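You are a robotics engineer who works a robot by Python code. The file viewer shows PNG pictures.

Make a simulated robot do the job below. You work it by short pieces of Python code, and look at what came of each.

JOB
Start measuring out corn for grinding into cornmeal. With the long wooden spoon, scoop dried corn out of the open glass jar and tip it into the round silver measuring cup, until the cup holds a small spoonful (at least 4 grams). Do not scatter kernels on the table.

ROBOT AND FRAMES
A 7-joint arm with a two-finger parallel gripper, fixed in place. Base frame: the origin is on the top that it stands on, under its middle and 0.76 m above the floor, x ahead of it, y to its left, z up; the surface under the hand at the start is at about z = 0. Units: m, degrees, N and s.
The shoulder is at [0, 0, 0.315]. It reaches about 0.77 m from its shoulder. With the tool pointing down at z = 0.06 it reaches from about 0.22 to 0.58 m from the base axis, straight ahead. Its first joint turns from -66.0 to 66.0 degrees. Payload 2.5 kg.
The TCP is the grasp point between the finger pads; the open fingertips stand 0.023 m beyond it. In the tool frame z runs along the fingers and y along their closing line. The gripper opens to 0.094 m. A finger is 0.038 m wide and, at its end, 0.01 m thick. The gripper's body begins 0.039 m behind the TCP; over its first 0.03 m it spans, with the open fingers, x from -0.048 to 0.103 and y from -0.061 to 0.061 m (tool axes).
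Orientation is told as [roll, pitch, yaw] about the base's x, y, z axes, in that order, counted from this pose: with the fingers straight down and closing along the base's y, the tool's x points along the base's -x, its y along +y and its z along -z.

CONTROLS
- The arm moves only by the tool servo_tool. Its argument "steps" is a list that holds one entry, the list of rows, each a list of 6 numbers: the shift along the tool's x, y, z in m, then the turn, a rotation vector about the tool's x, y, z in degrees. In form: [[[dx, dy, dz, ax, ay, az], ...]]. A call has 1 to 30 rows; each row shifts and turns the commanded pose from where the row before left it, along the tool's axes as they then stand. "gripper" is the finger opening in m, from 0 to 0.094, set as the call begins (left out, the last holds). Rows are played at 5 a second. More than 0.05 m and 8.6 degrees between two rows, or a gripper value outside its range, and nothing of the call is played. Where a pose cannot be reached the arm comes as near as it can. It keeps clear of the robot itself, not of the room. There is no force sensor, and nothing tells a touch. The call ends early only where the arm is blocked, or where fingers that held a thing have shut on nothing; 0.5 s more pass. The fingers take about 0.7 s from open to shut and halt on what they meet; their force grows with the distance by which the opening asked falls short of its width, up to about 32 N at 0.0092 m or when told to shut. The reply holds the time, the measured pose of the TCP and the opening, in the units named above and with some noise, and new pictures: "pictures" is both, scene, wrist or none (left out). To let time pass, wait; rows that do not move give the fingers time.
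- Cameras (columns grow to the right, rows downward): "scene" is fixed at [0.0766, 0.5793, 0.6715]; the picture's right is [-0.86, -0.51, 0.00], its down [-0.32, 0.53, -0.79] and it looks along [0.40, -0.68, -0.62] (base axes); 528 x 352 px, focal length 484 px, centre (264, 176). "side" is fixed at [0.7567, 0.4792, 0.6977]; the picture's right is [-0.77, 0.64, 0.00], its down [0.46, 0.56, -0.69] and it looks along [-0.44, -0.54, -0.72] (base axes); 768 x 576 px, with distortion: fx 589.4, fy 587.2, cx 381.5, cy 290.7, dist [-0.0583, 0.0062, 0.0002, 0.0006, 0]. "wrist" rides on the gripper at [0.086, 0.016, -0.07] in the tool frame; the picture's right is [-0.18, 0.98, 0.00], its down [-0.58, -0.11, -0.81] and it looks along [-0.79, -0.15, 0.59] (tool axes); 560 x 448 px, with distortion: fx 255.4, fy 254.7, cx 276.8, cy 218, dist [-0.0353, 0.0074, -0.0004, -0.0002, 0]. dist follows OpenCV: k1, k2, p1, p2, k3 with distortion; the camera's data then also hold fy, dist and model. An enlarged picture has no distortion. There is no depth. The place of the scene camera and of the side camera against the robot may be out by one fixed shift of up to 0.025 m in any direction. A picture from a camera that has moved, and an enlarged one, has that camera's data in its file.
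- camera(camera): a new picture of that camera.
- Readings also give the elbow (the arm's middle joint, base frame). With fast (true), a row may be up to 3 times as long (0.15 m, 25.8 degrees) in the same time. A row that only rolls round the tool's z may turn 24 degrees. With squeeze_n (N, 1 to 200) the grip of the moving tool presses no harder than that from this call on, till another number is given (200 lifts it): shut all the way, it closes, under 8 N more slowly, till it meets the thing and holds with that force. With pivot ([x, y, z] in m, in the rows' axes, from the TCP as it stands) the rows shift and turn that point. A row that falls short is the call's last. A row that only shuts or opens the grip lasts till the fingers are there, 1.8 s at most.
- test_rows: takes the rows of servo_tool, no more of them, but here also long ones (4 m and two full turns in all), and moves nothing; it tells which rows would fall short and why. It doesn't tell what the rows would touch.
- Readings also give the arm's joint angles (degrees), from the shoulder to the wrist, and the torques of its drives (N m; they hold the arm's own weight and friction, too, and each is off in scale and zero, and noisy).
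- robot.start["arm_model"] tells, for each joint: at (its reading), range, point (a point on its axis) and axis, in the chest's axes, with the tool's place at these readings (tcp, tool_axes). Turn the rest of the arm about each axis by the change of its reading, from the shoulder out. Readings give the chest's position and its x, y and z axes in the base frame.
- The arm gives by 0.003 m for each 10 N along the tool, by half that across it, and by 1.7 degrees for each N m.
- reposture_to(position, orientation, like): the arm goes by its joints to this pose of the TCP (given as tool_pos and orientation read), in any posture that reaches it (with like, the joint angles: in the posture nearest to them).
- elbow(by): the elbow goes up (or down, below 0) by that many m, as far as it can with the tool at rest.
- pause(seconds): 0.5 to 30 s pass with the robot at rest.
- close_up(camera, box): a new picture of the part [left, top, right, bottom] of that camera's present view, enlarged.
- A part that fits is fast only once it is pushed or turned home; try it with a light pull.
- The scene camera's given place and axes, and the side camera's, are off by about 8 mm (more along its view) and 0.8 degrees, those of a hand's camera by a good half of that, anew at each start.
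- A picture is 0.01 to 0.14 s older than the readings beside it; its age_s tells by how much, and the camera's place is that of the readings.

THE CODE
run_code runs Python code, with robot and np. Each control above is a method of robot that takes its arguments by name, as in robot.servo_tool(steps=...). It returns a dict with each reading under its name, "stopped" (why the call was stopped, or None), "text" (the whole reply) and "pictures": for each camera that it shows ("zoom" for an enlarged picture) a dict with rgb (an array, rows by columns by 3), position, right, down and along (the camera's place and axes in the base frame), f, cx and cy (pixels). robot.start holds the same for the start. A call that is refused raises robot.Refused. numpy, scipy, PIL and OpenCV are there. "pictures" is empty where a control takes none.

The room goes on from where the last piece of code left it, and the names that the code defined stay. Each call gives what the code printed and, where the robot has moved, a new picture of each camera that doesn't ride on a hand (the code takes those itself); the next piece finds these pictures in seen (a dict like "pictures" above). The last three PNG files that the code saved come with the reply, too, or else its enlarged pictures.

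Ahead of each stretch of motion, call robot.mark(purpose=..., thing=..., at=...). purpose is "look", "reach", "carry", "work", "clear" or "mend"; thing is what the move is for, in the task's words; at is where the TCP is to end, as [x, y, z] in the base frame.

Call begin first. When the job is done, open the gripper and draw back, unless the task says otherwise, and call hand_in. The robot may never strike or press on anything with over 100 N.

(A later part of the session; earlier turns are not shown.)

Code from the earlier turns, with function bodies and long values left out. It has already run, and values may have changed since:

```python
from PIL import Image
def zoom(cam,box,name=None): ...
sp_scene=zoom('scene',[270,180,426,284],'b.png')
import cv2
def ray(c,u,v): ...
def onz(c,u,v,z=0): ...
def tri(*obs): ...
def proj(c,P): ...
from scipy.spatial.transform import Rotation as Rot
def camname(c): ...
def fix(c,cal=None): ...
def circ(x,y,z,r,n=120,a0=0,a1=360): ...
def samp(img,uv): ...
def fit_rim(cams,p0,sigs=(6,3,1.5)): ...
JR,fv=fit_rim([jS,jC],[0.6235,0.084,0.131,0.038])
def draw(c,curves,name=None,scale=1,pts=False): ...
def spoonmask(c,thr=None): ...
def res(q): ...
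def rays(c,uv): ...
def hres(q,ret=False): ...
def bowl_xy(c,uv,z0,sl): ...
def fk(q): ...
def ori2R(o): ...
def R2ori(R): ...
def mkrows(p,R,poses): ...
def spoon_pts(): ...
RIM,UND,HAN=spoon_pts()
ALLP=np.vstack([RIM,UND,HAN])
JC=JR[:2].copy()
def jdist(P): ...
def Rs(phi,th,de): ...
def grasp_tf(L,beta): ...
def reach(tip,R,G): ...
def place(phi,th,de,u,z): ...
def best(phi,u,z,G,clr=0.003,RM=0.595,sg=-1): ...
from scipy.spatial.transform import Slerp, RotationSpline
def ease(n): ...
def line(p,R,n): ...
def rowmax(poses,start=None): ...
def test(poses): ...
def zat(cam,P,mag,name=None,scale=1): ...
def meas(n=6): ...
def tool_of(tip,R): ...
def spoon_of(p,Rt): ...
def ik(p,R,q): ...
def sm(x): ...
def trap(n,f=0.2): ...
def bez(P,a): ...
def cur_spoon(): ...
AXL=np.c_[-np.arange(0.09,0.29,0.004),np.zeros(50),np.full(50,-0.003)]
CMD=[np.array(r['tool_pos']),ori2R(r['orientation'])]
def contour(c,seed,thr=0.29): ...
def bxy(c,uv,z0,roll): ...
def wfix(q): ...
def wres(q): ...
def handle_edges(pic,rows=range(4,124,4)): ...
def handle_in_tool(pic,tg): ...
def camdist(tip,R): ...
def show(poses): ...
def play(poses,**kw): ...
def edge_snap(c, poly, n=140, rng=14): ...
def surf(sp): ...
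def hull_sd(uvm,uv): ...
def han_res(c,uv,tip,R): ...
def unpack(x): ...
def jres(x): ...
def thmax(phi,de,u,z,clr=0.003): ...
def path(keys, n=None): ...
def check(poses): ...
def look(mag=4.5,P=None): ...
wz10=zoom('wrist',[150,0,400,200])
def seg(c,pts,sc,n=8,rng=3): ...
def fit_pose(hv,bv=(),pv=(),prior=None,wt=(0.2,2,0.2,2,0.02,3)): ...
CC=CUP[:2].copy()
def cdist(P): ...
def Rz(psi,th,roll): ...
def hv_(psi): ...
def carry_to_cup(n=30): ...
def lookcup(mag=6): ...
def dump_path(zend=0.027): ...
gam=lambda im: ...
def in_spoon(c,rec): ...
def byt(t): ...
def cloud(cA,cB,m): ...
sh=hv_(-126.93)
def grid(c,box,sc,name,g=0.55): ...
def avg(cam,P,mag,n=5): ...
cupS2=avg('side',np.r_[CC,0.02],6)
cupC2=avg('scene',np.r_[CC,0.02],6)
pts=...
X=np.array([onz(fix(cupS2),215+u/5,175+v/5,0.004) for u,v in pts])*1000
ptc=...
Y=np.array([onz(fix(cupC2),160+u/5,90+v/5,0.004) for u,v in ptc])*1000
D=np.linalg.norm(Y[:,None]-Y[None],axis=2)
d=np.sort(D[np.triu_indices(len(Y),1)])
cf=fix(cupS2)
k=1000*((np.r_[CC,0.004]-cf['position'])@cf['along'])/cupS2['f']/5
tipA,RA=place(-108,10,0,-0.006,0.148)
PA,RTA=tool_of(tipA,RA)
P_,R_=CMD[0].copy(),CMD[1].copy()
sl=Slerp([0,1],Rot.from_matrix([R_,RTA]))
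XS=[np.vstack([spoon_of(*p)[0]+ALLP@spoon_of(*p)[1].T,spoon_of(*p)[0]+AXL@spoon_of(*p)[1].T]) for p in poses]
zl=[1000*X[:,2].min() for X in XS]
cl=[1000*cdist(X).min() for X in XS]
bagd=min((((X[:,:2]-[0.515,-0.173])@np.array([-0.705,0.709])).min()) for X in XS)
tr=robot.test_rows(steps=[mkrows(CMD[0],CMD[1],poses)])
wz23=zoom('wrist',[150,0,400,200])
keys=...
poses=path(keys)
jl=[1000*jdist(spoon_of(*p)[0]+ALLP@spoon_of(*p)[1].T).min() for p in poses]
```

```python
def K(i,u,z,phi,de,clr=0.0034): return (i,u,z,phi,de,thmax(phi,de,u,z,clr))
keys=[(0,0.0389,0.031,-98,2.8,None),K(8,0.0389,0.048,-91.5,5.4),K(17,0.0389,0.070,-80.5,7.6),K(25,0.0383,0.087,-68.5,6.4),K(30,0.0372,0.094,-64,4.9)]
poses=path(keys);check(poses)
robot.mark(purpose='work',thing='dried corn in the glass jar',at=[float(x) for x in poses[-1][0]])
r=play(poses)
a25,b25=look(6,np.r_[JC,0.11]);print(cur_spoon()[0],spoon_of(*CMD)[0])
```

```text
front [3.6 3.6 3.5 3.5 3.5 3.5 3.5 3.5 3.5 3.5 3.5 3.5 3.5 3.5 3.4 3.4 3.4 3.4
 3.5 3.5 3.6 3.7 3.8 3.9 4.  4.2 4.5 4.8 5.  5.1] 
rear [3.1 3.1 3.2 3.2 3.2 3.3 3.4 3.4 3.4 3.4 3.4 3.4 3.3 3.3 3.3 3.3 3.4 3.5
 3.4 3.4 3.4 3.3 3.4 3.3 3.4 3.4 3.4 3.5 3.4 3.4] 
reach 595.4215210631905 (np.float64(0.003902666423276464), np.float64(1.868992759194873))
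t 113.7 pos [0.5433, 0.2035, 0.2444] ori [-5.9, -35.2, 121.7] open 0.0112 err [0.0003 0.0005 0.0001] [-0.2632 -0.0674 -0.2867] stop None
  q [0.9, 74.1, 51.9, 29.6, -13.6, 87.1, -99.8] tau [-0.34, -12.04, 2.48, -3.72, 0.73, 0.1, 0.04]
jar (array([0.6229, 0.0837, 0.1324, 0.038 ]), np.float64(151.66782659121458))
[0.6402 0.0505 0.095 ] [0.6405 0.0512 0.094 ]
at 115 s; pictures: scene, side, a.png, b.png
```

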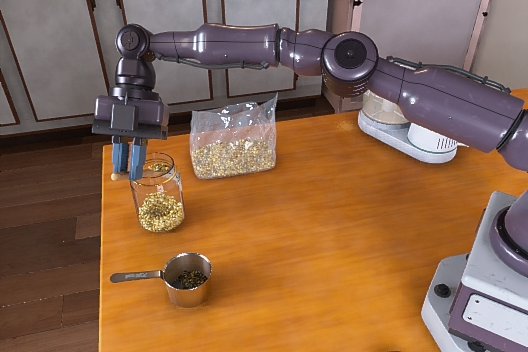

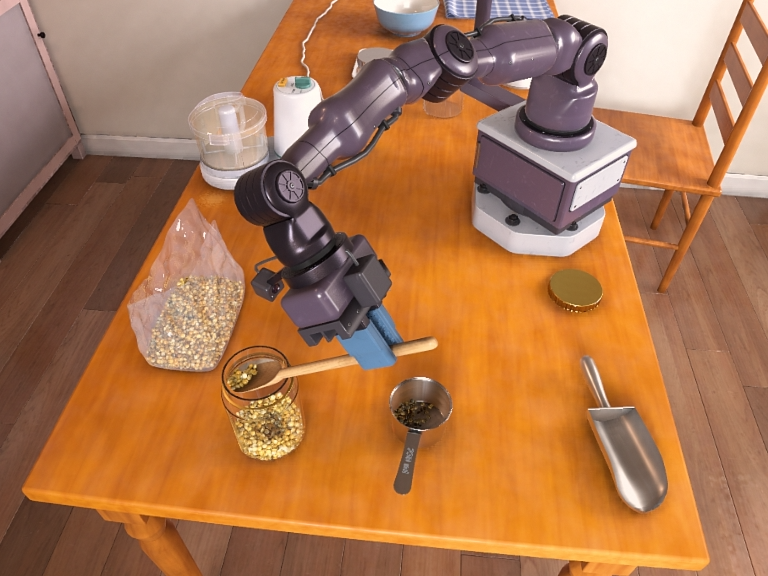

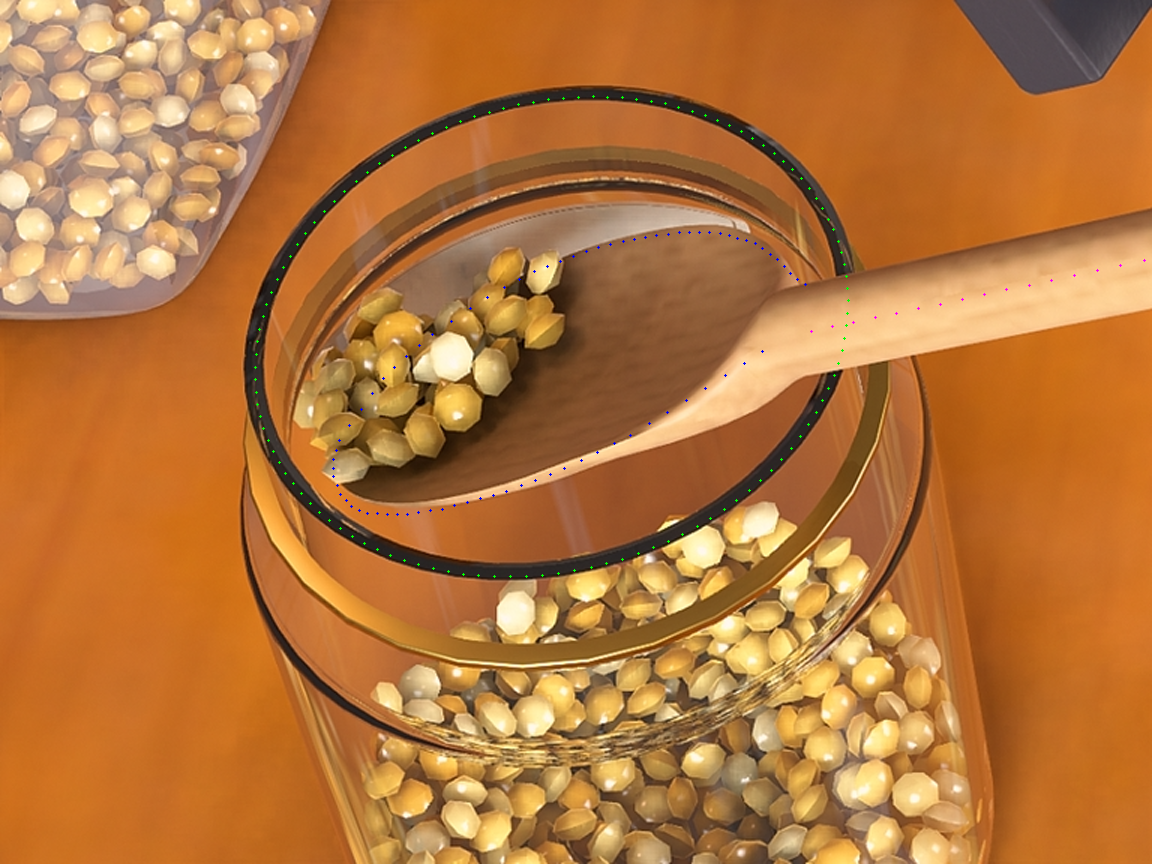

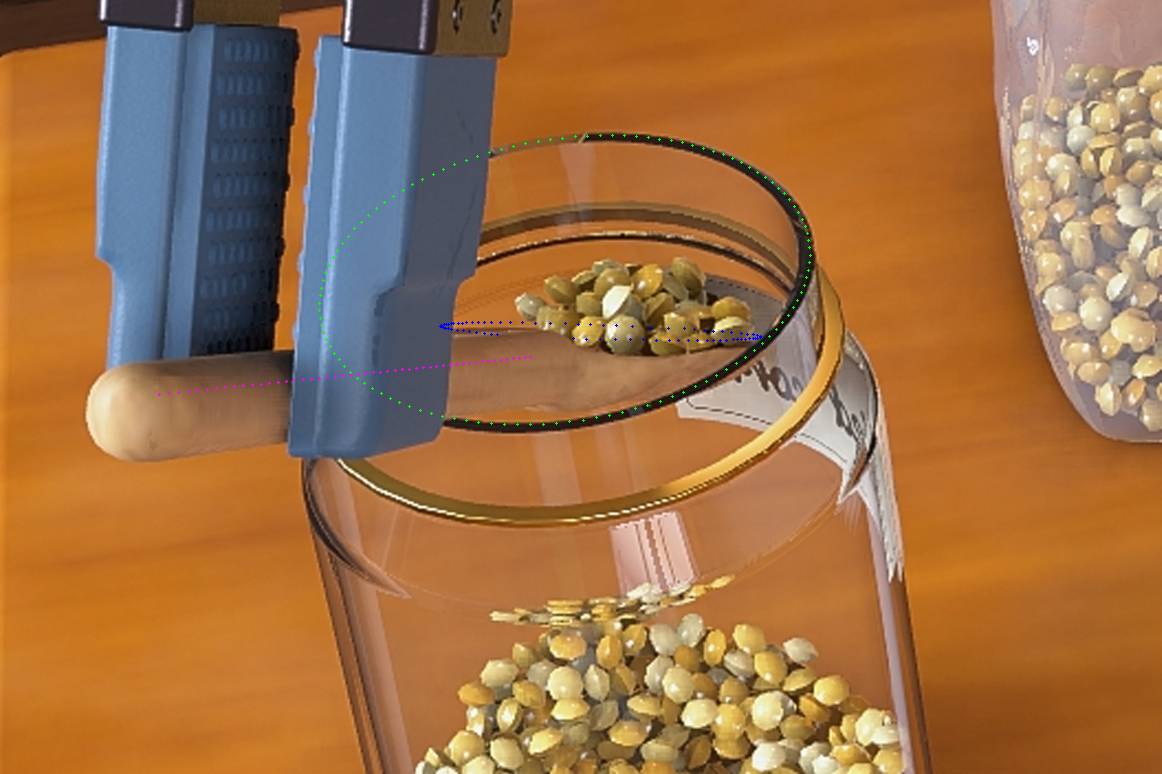

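```python
keys=[K(0,0.0372,0.094,-64,4.9),K(5,0.0356,0.103,-59.5,2.2),K(9,0.0326,0.111,-57,0.5),K(15,0.029,0.119,-56.5,0,0.0037)]
poses=path(keys);check(poses)
keys2=[K(0,0.029,0.119,-56.5,0,0.0037),K(6,0.0248,0.132,-56.5,0,0.0045),(13,0.019,0.148,-57,0,89),(20,0.017,0.162,-57.5,0,99)]
poses2=path(keys2)
jl=[1000*np.abs(jdist(spoon_of(*p)[0]+ALLP@spoon_of(*p)[1].T)).min() for p in poses+poses2];print(min(jl));assert min(jl)>3
robot.mark(purpose='work',thing='dried corn in the glass jar',at=[float(x) for x in poses2[-1][0]])
r=play(poses)
a26=zat('side',np.r_[JC,0.12],6,'b.png')
if not r['stopped']: r=play(poses2)
a27=zat('side',np.r_[JC,0.14],6);t_,Rr=spoon_of(*CMD);draw(a27,[circ(*JR),t_+RIM@Rr.T],'a.png',1.5);
```

```text
front [5.2 5.5 5.8 5.2 4.7 4.3 4.1 4.  3.9 4.2 5.  5.8 6.4 6.9 7. ] 
rear [3.5 3.5 3.4 3.4 3.4 3.4 3.4 3.3 3.4 3.3 3.4 3.4 3.6 3.7 3.7] 
reach 594.6639069808099 (np.float64(0.0035497751841189716), np.float64(1.382141972406217))
3.2767607543481065
t 117.6 pos [0.5244, 0.2319, 0.2288] ori [-2.8, -23.7, 123.6] open 0.0112 err [ 0.0008 -0.0004  0.0001] [ 0.3425 -0.1899 -0.0748] stop None
  q [-3.3, 69.7, 46.8, 38.0, -19.5, 82.3, -96.1] tau [0.35, -12.39, 2.51, -3.64, 0.52, -0.06, 0.12]
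t 122.4 pos [0.5057, 0.2672, 0.1395] ori [-2.2, 9.8, 122.7] open 0.0112 err [0.     0.0011 0.    ] [-0.0637  0.2025  0.1433] stop None
  q [-17.9, 68.0, 30.4, 51.9, -41.8, 66.4, -74.8] tau [-0.23, -12.0, 1.53, -4.37, -0.27, -0.06, 0.13]
at 123 s; pictures: scene, side, b.png, a.png
```

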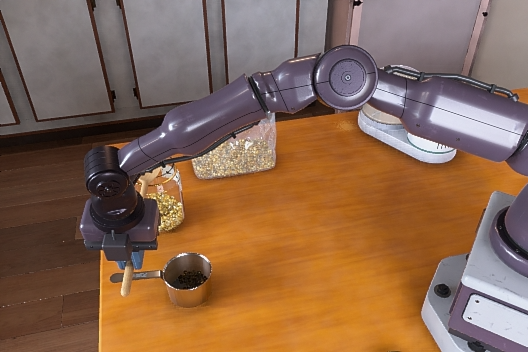

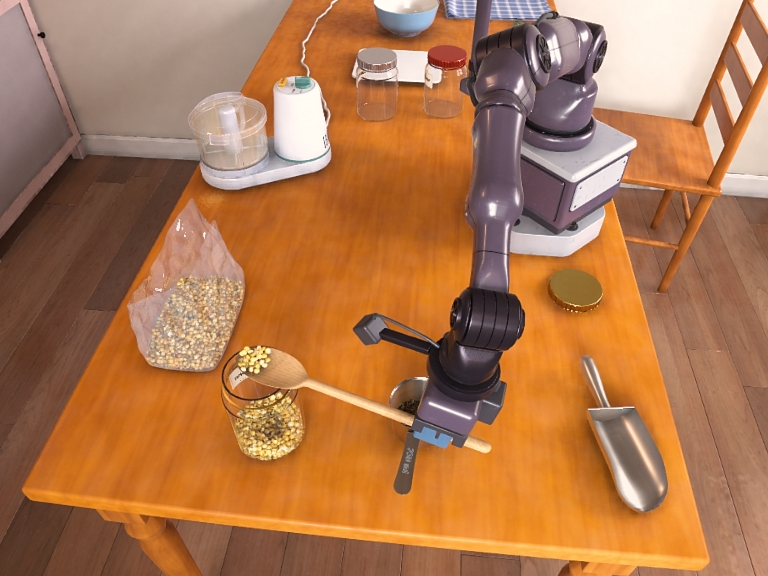

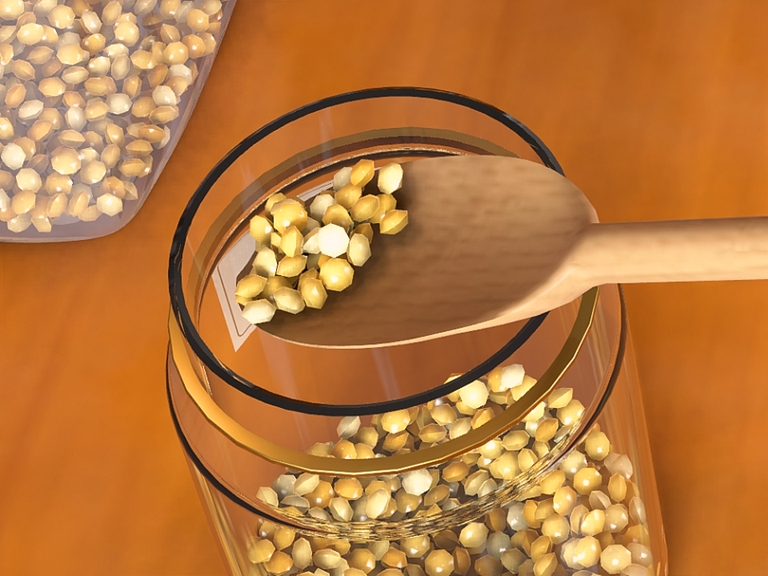

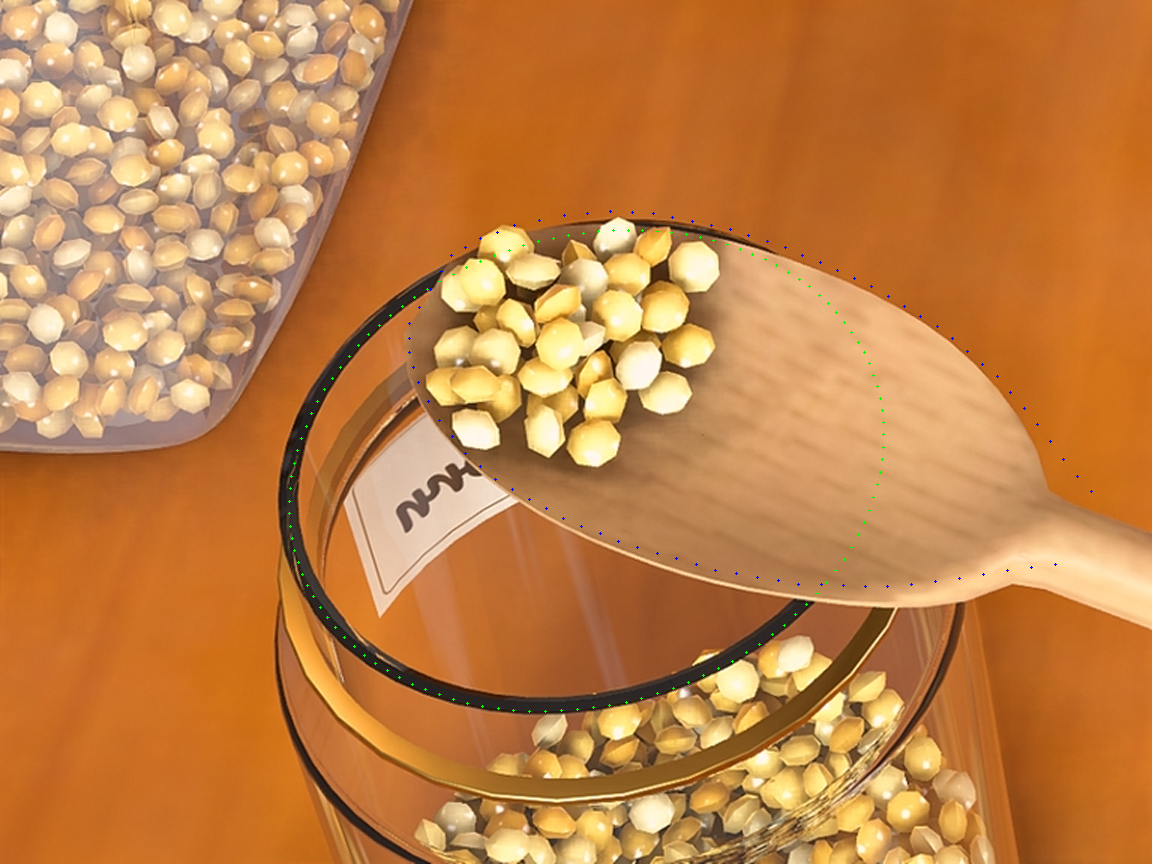

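```python
t_,Rr=spoon_of(*CMD);g0=t_+Rr@[-0.233,0,-0.003];Rn=Rr@Rot.from_euler('y',0.4,degrees=True).as_matrix();tn=g0-Rn@[-0.233,0,-0.003]
G=(Rn.T@(CMD[0]-tn),Rn.T@CMD[1])
poses=carry_to_cup()
jl=[1000*np.abs(jdist(spoon_of(*p)[0]+ALLP@spoon_of(*p)[1].T)).min() for p in poses];cl=[1000*cdist(spoon_of(*p)[0]+ALLP@spoon_of(*p)[1].T).min() for p in poses];print(min(jl),min(cl))
assert min(jl)>6 and min(cl)>8
robot.mark(purpose='carry',thing='spoonful of dried corn to the measuring cup',at=[float(x) for x in poses[-1][0]])
r=play(poses)
a28=zat('side',np.r_[CC,0.05],6,'c.png',1.5)
if not r['stopped'] and np.linalg.norm(cur_spoon()[0]-spoon_of(*CMD)[0])<0.005:
    poses=dump_path(0.030)
    robot.mark(purpose='work',thing='tip the corn into the measuring cup',at=[float(x) for x in poses[-1][0]])
    r=play(poses)
a29,b29=lookcup()
```

```text
7.133229059301702 10.441804285411166
t 128.8 pos [0.3618, 0.394, 0.0815] ori [2.4, 2.5, 118.3] open 0.0112 err [ 0.0008  0.0014 -0.0017] [-0.1305 -0.2881  0.1776] stop None
  q [-32.5, 70.7, 32.1, 59.9, -36.7, 61.7, -52.7] tau [-0.41, -11.58, 1.94, -4.06, -0.07, 0.07, 0.14]
t 134.4 pos [0.4392, 0.2712, 0.2507] ori [-2.4, -64.9, 108.0] open 0.0112 err [-0.0003  0.0004  0.0007] [0.1404 0.0707 0.0016] stop None
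  q [24.1, 77.0, 75.5, 79.7, -7.3, 51.7, -86.1] tau [0.03, -9.05, 5.8, -1.55, 0.97, -0.04, 0.12]
at 134 s; pictures: scene, side, c.png, a.png, b.png
```

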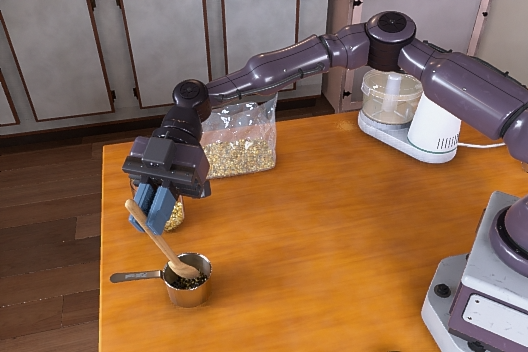

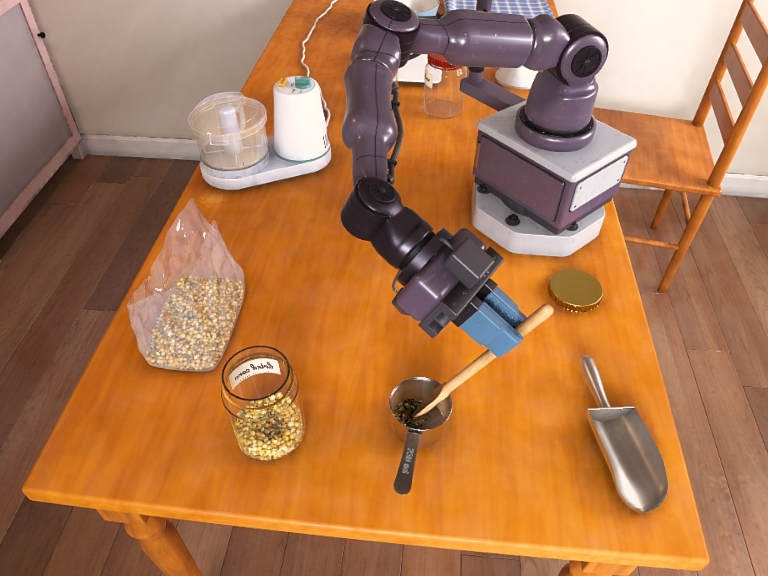

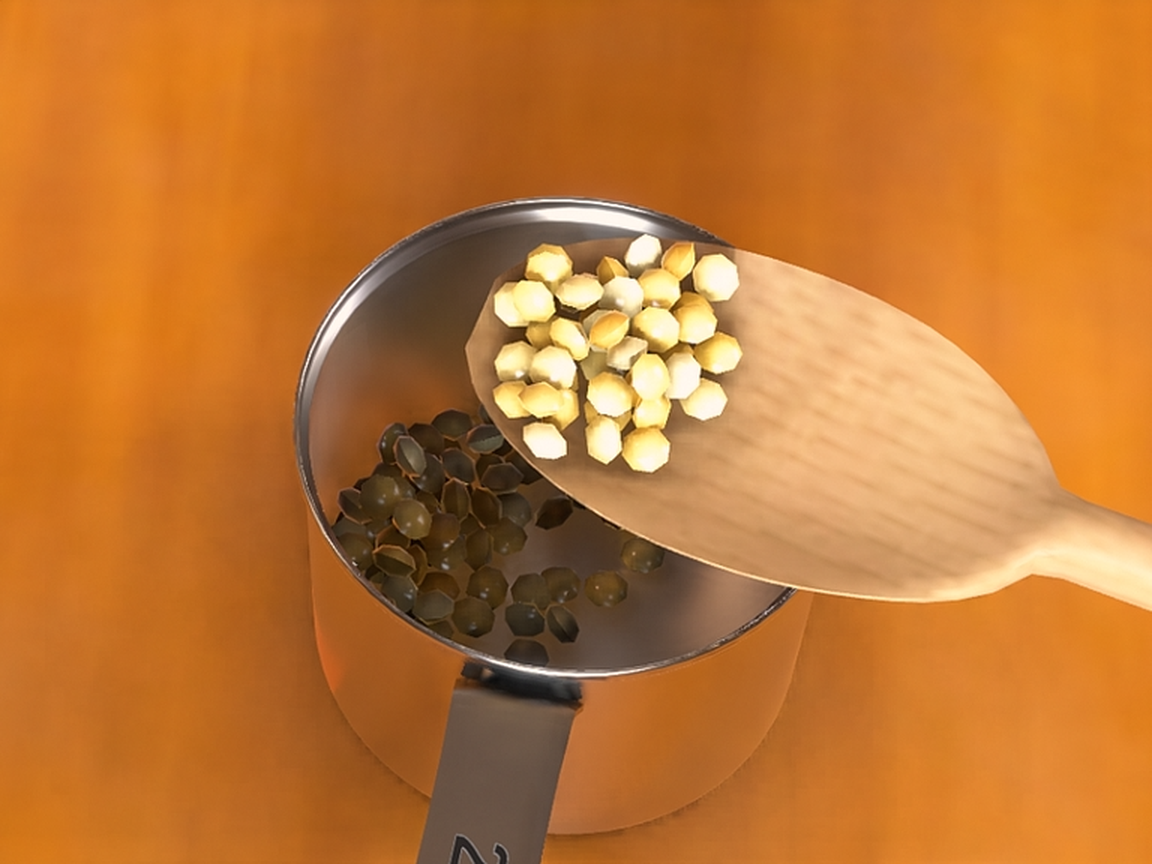

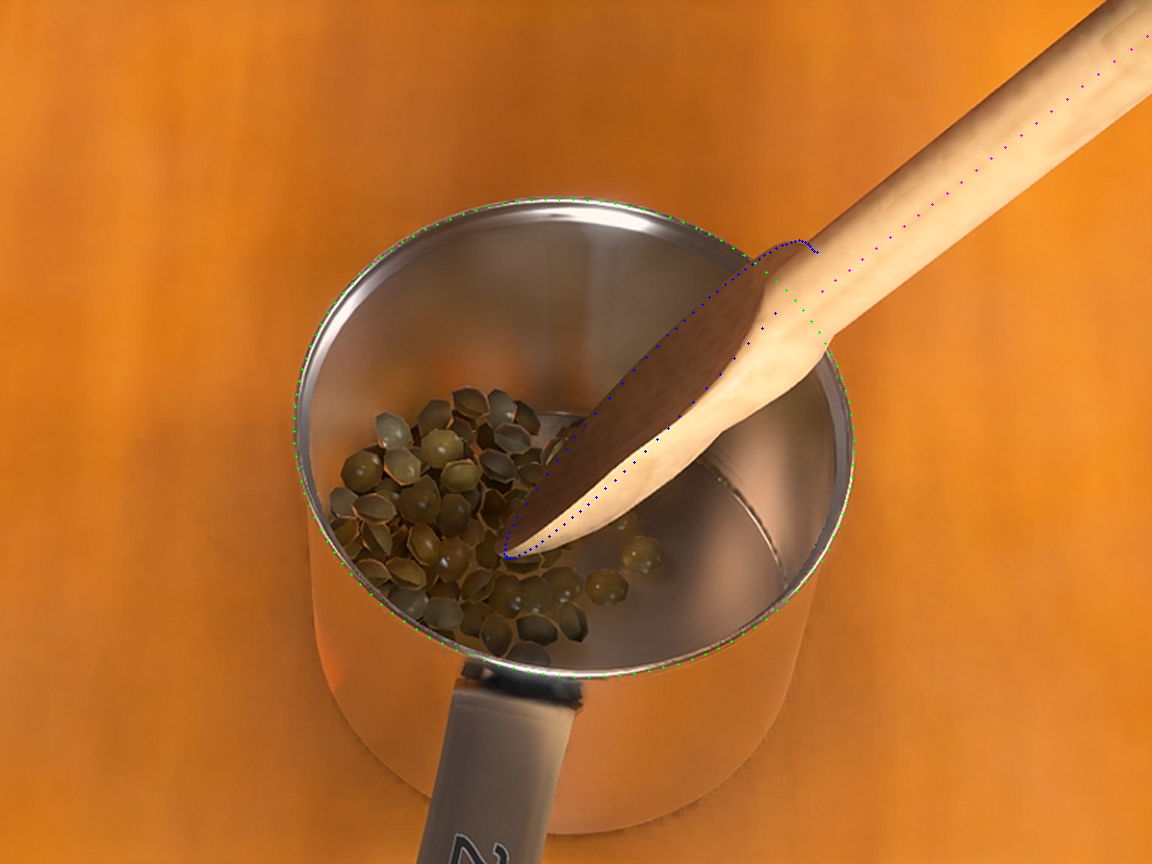

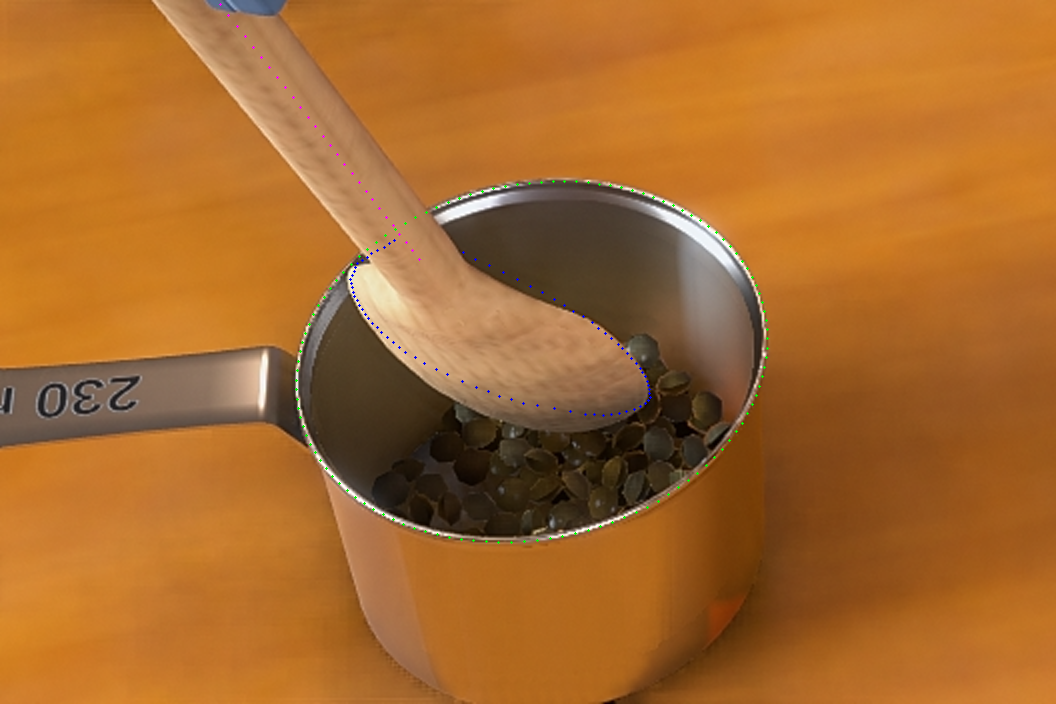

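```python
RF=np.c_[sh,np.cross([0,0,-1.],sh),[0,0,-1.]]@Rot.from_euler('y',2.2,degrees=True).as_matrix()
PF=np.array([0.3305,0.0128,0.025]);P_,R_=CMD[0].copy(),CMD[1].copy();sl=Slerp([0,1],Rot.from_matrix([R_,RF]));poses=[]
n=26;t=(np.arange(n)+0.5)/n;v=np.sin(np.minimum(1,t/0.2)*np.pi/2)*np.sin(np.minimum(1,(1-t)/0.32)*np.pi/2)**1.6
for a in np.cumsum(v)/v.sum():
    p=bez([P_,P_+[-0.012,0.035,0.145],P_+[-0.04,-0.10,0.0],PF+[0.008,0.016,0.10],PF],a)
    poses.append((p,sl(float(sm((a-0.08)/0.86))).as_matrix()))
XS=[np.vstack([spoon_of(*p)[0]+ALLP@spoon_of(*p)[1].T,spoon_of(*p)[0]+AXL@spoon_of(*p)[1].T]) for p in poses]
cl=[1000*cdist(X).min() for X in XS];zl=[1000*X[:,2].min() for X in XS];print(min(cl),min(zl),rowmax(poses))
assert min(cl)>12 and min(zl)>0 and rowmax(poses)[1]<8.5
robot.mark(purpose='carry',thing='long wooden spoon back to its place',at=[float(x) for x in PF])
r=play(poses)
hC30=zoom('scene',[270,180,426,284]);Image.fromarray(np.vstack([sp_scene['rgb'],hC30['rgb']])).resize((792,1056),Image.LANCZOS).save('a.png')
```

```text
15.122409011195 1.737194553840627 (np.float64(0.03011189386981024), np.float64(7.167713536545342))
t 139.8 pos [0.3309, 0.014, 0.0241] ori [-0.2, 1.9, 52.8] open 0.0112 err [ 0.0004  0.0012 -0.0009] [ 0.1189 -0.3403 -0.2628] stop None
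  q [4.7, 51.2, 8.8, 118.1, -35.4, 14.8, -17.4] tau [-0.06, -7.68, 0.5, -1.78, 0.13, 0.18, 0.14]
at 140 s; pictures: scene, side, a.png
```

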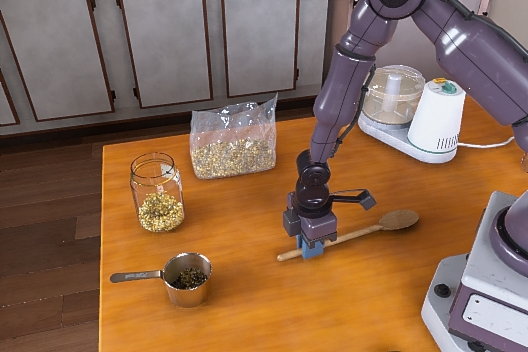

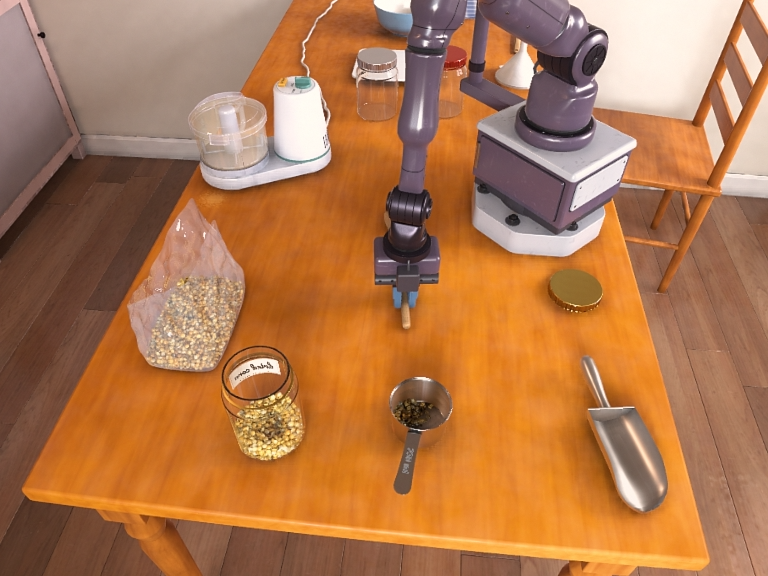

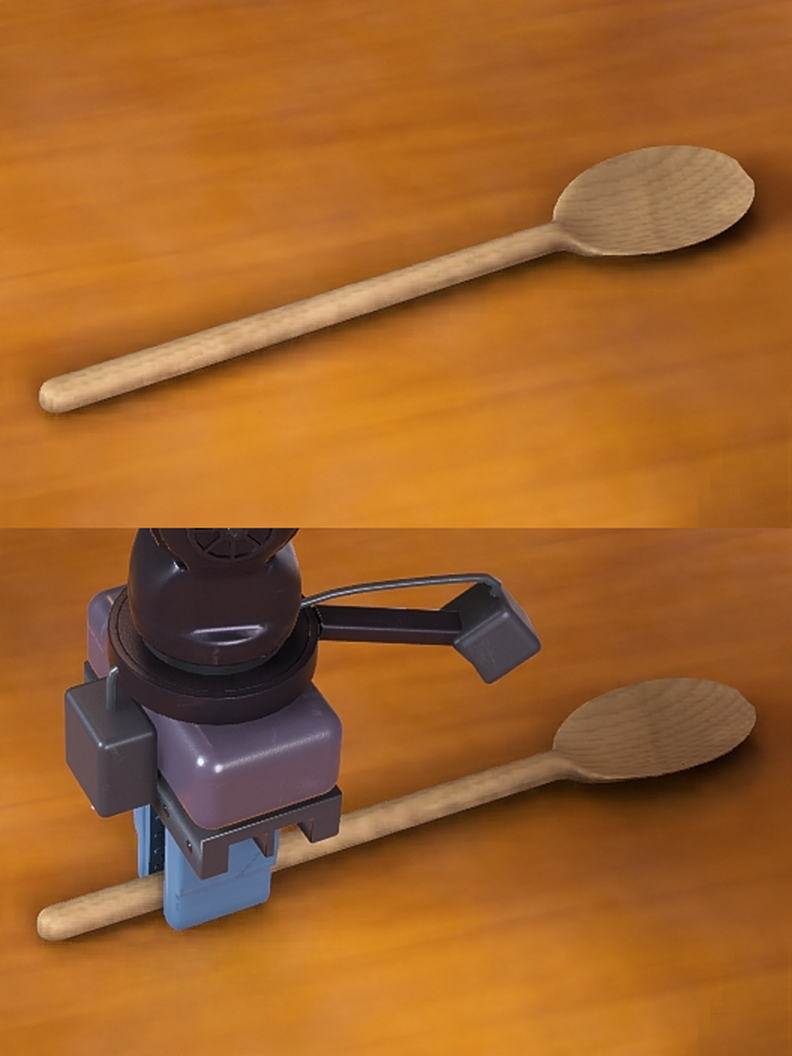

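```python
PE=CMD[0]+[0.0,0.0,0.19]
robot.mark(purpose='clear',thing='long wooden spoon',at=[float(x) for x in PE])
r=play([(CMD[0].copy(),CMD[1].copy())]*3+line(PE,CMD[1].copy(),9),gripper=0.094)
zoom('side',[170,250,570,550],'a.png')
z=zoom('scene',[90,130,423,352]);Image.fromarray(z['rgb']).resize((1056,704),Image.LANCZOS).save('b.png')
cupS3=zat('side',np.r_[CC,0.02],6);cupC3=zat('scene',np.r_[CC,0.02],6)
Image.fromarray(np.hstack([gam(cupS3['rgb'][40:440,180:590]),gam(cv2.resize(cupC3['rgb'][0:293,115:415],(410,400),interpolation=cv2.INTER_CUBIC))])).resize((1640,800),Image.LANCZOS).save('c.png')
print(fit_rim([zat('side',np.r_[JC,0.07],4.5),zat('scene',np.r_[JC,0.07],4)],JR,(3,1.5)),JR)
```

```text
t 143.2 pos [0.3287, 0.0131, 0.2119] ori [-0.3, 2.0, 52.9] open 0.0937 err [-0.0018  0.0003 -0.0031] [-0.0208 -0.3598 -0.159 ] stop None
  q [22.9, 19.7, 29.6, 121.7, -16.4, 43.3, -35.3] tau [0.18, -5.51, 0.74, -3.93, 0.09, 0.07, 0.07]
(array([0.623 , 0.0839, 0.1326, 0.038 ]), np.float64(140.6167415072283)) [0.623  0.084  0.1326 0.038 ]
at 143 s; pictures: scene, side, a.png, b.png, c.png
```

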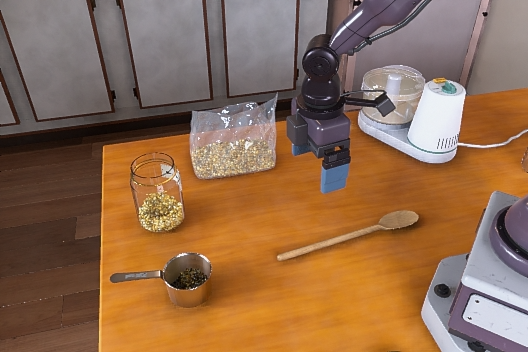

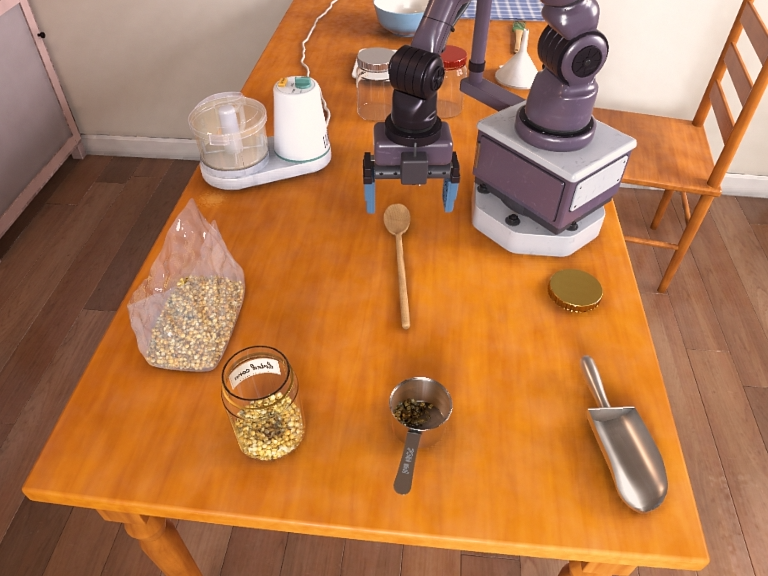

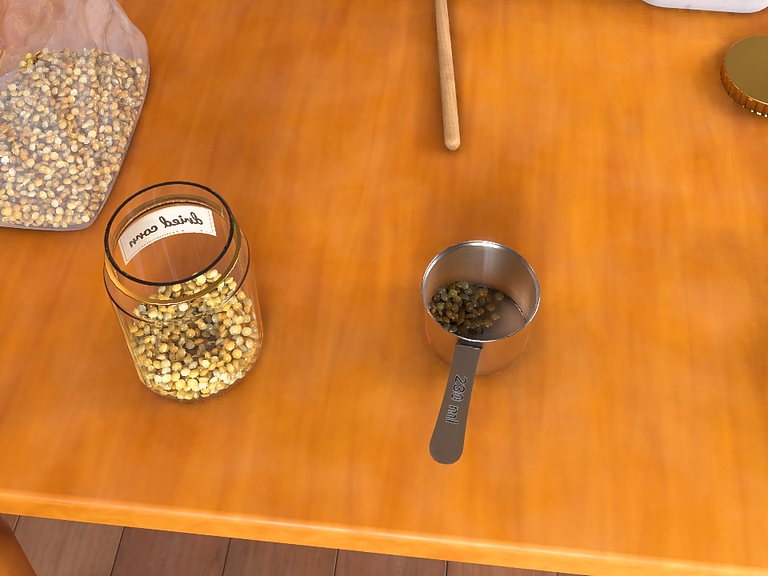

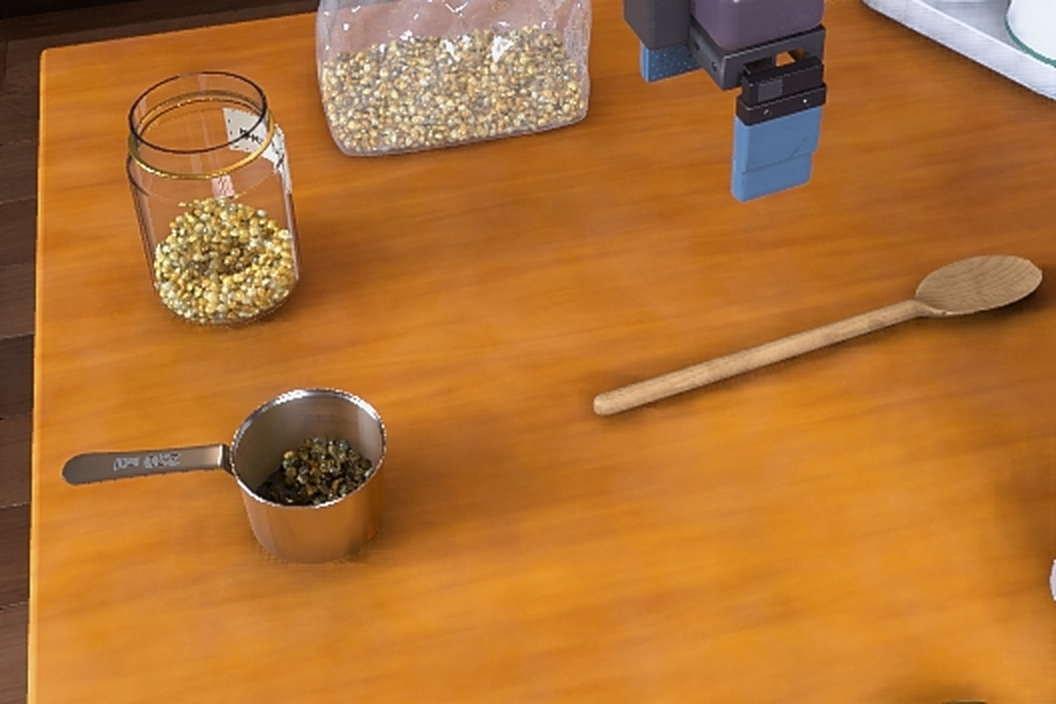

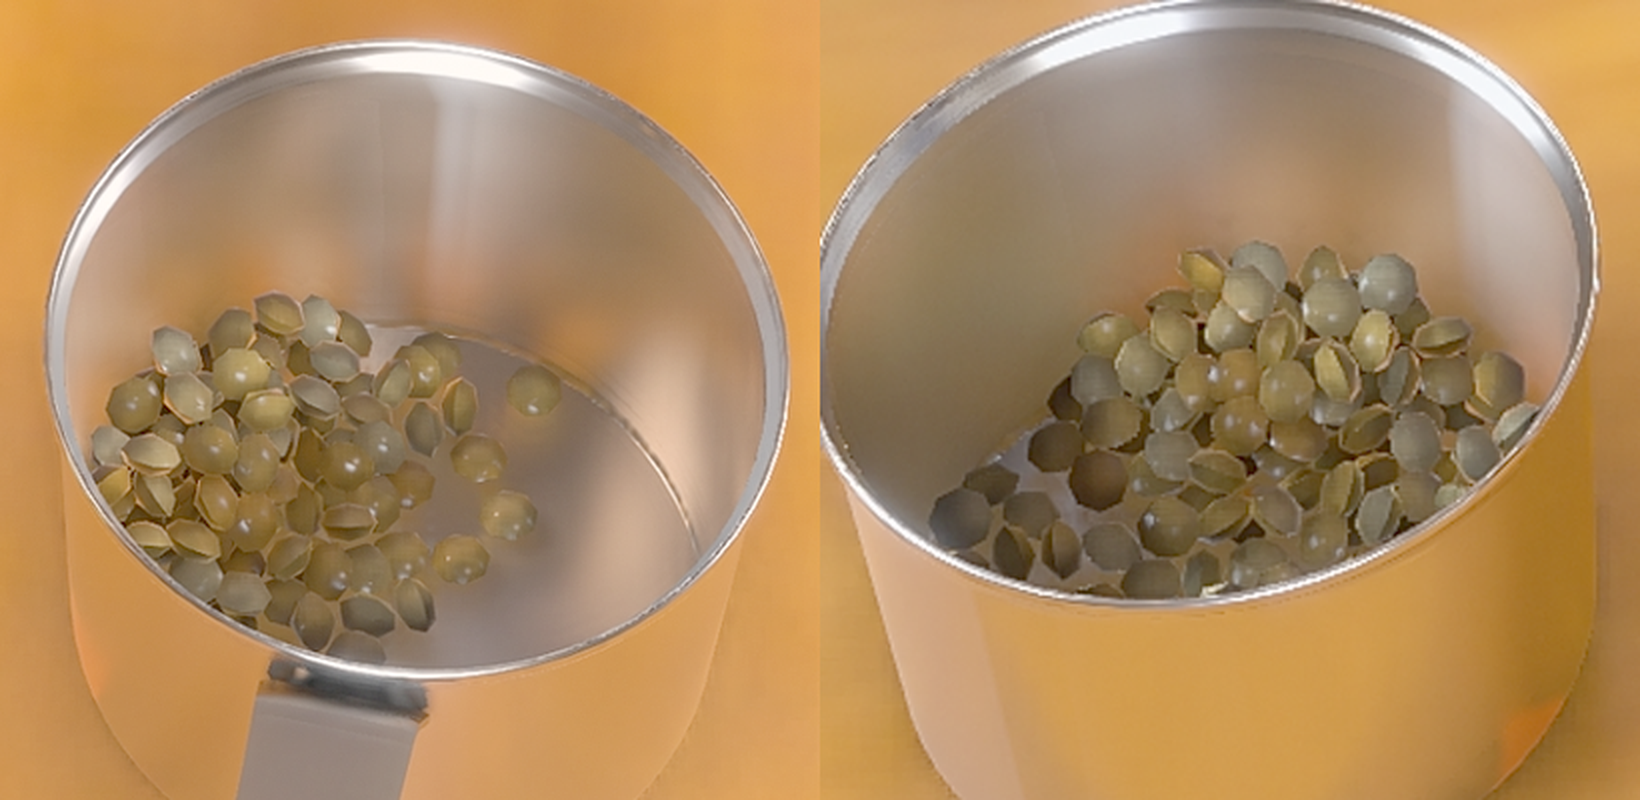

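Request:
hand_in()

```text
Handed in.
```

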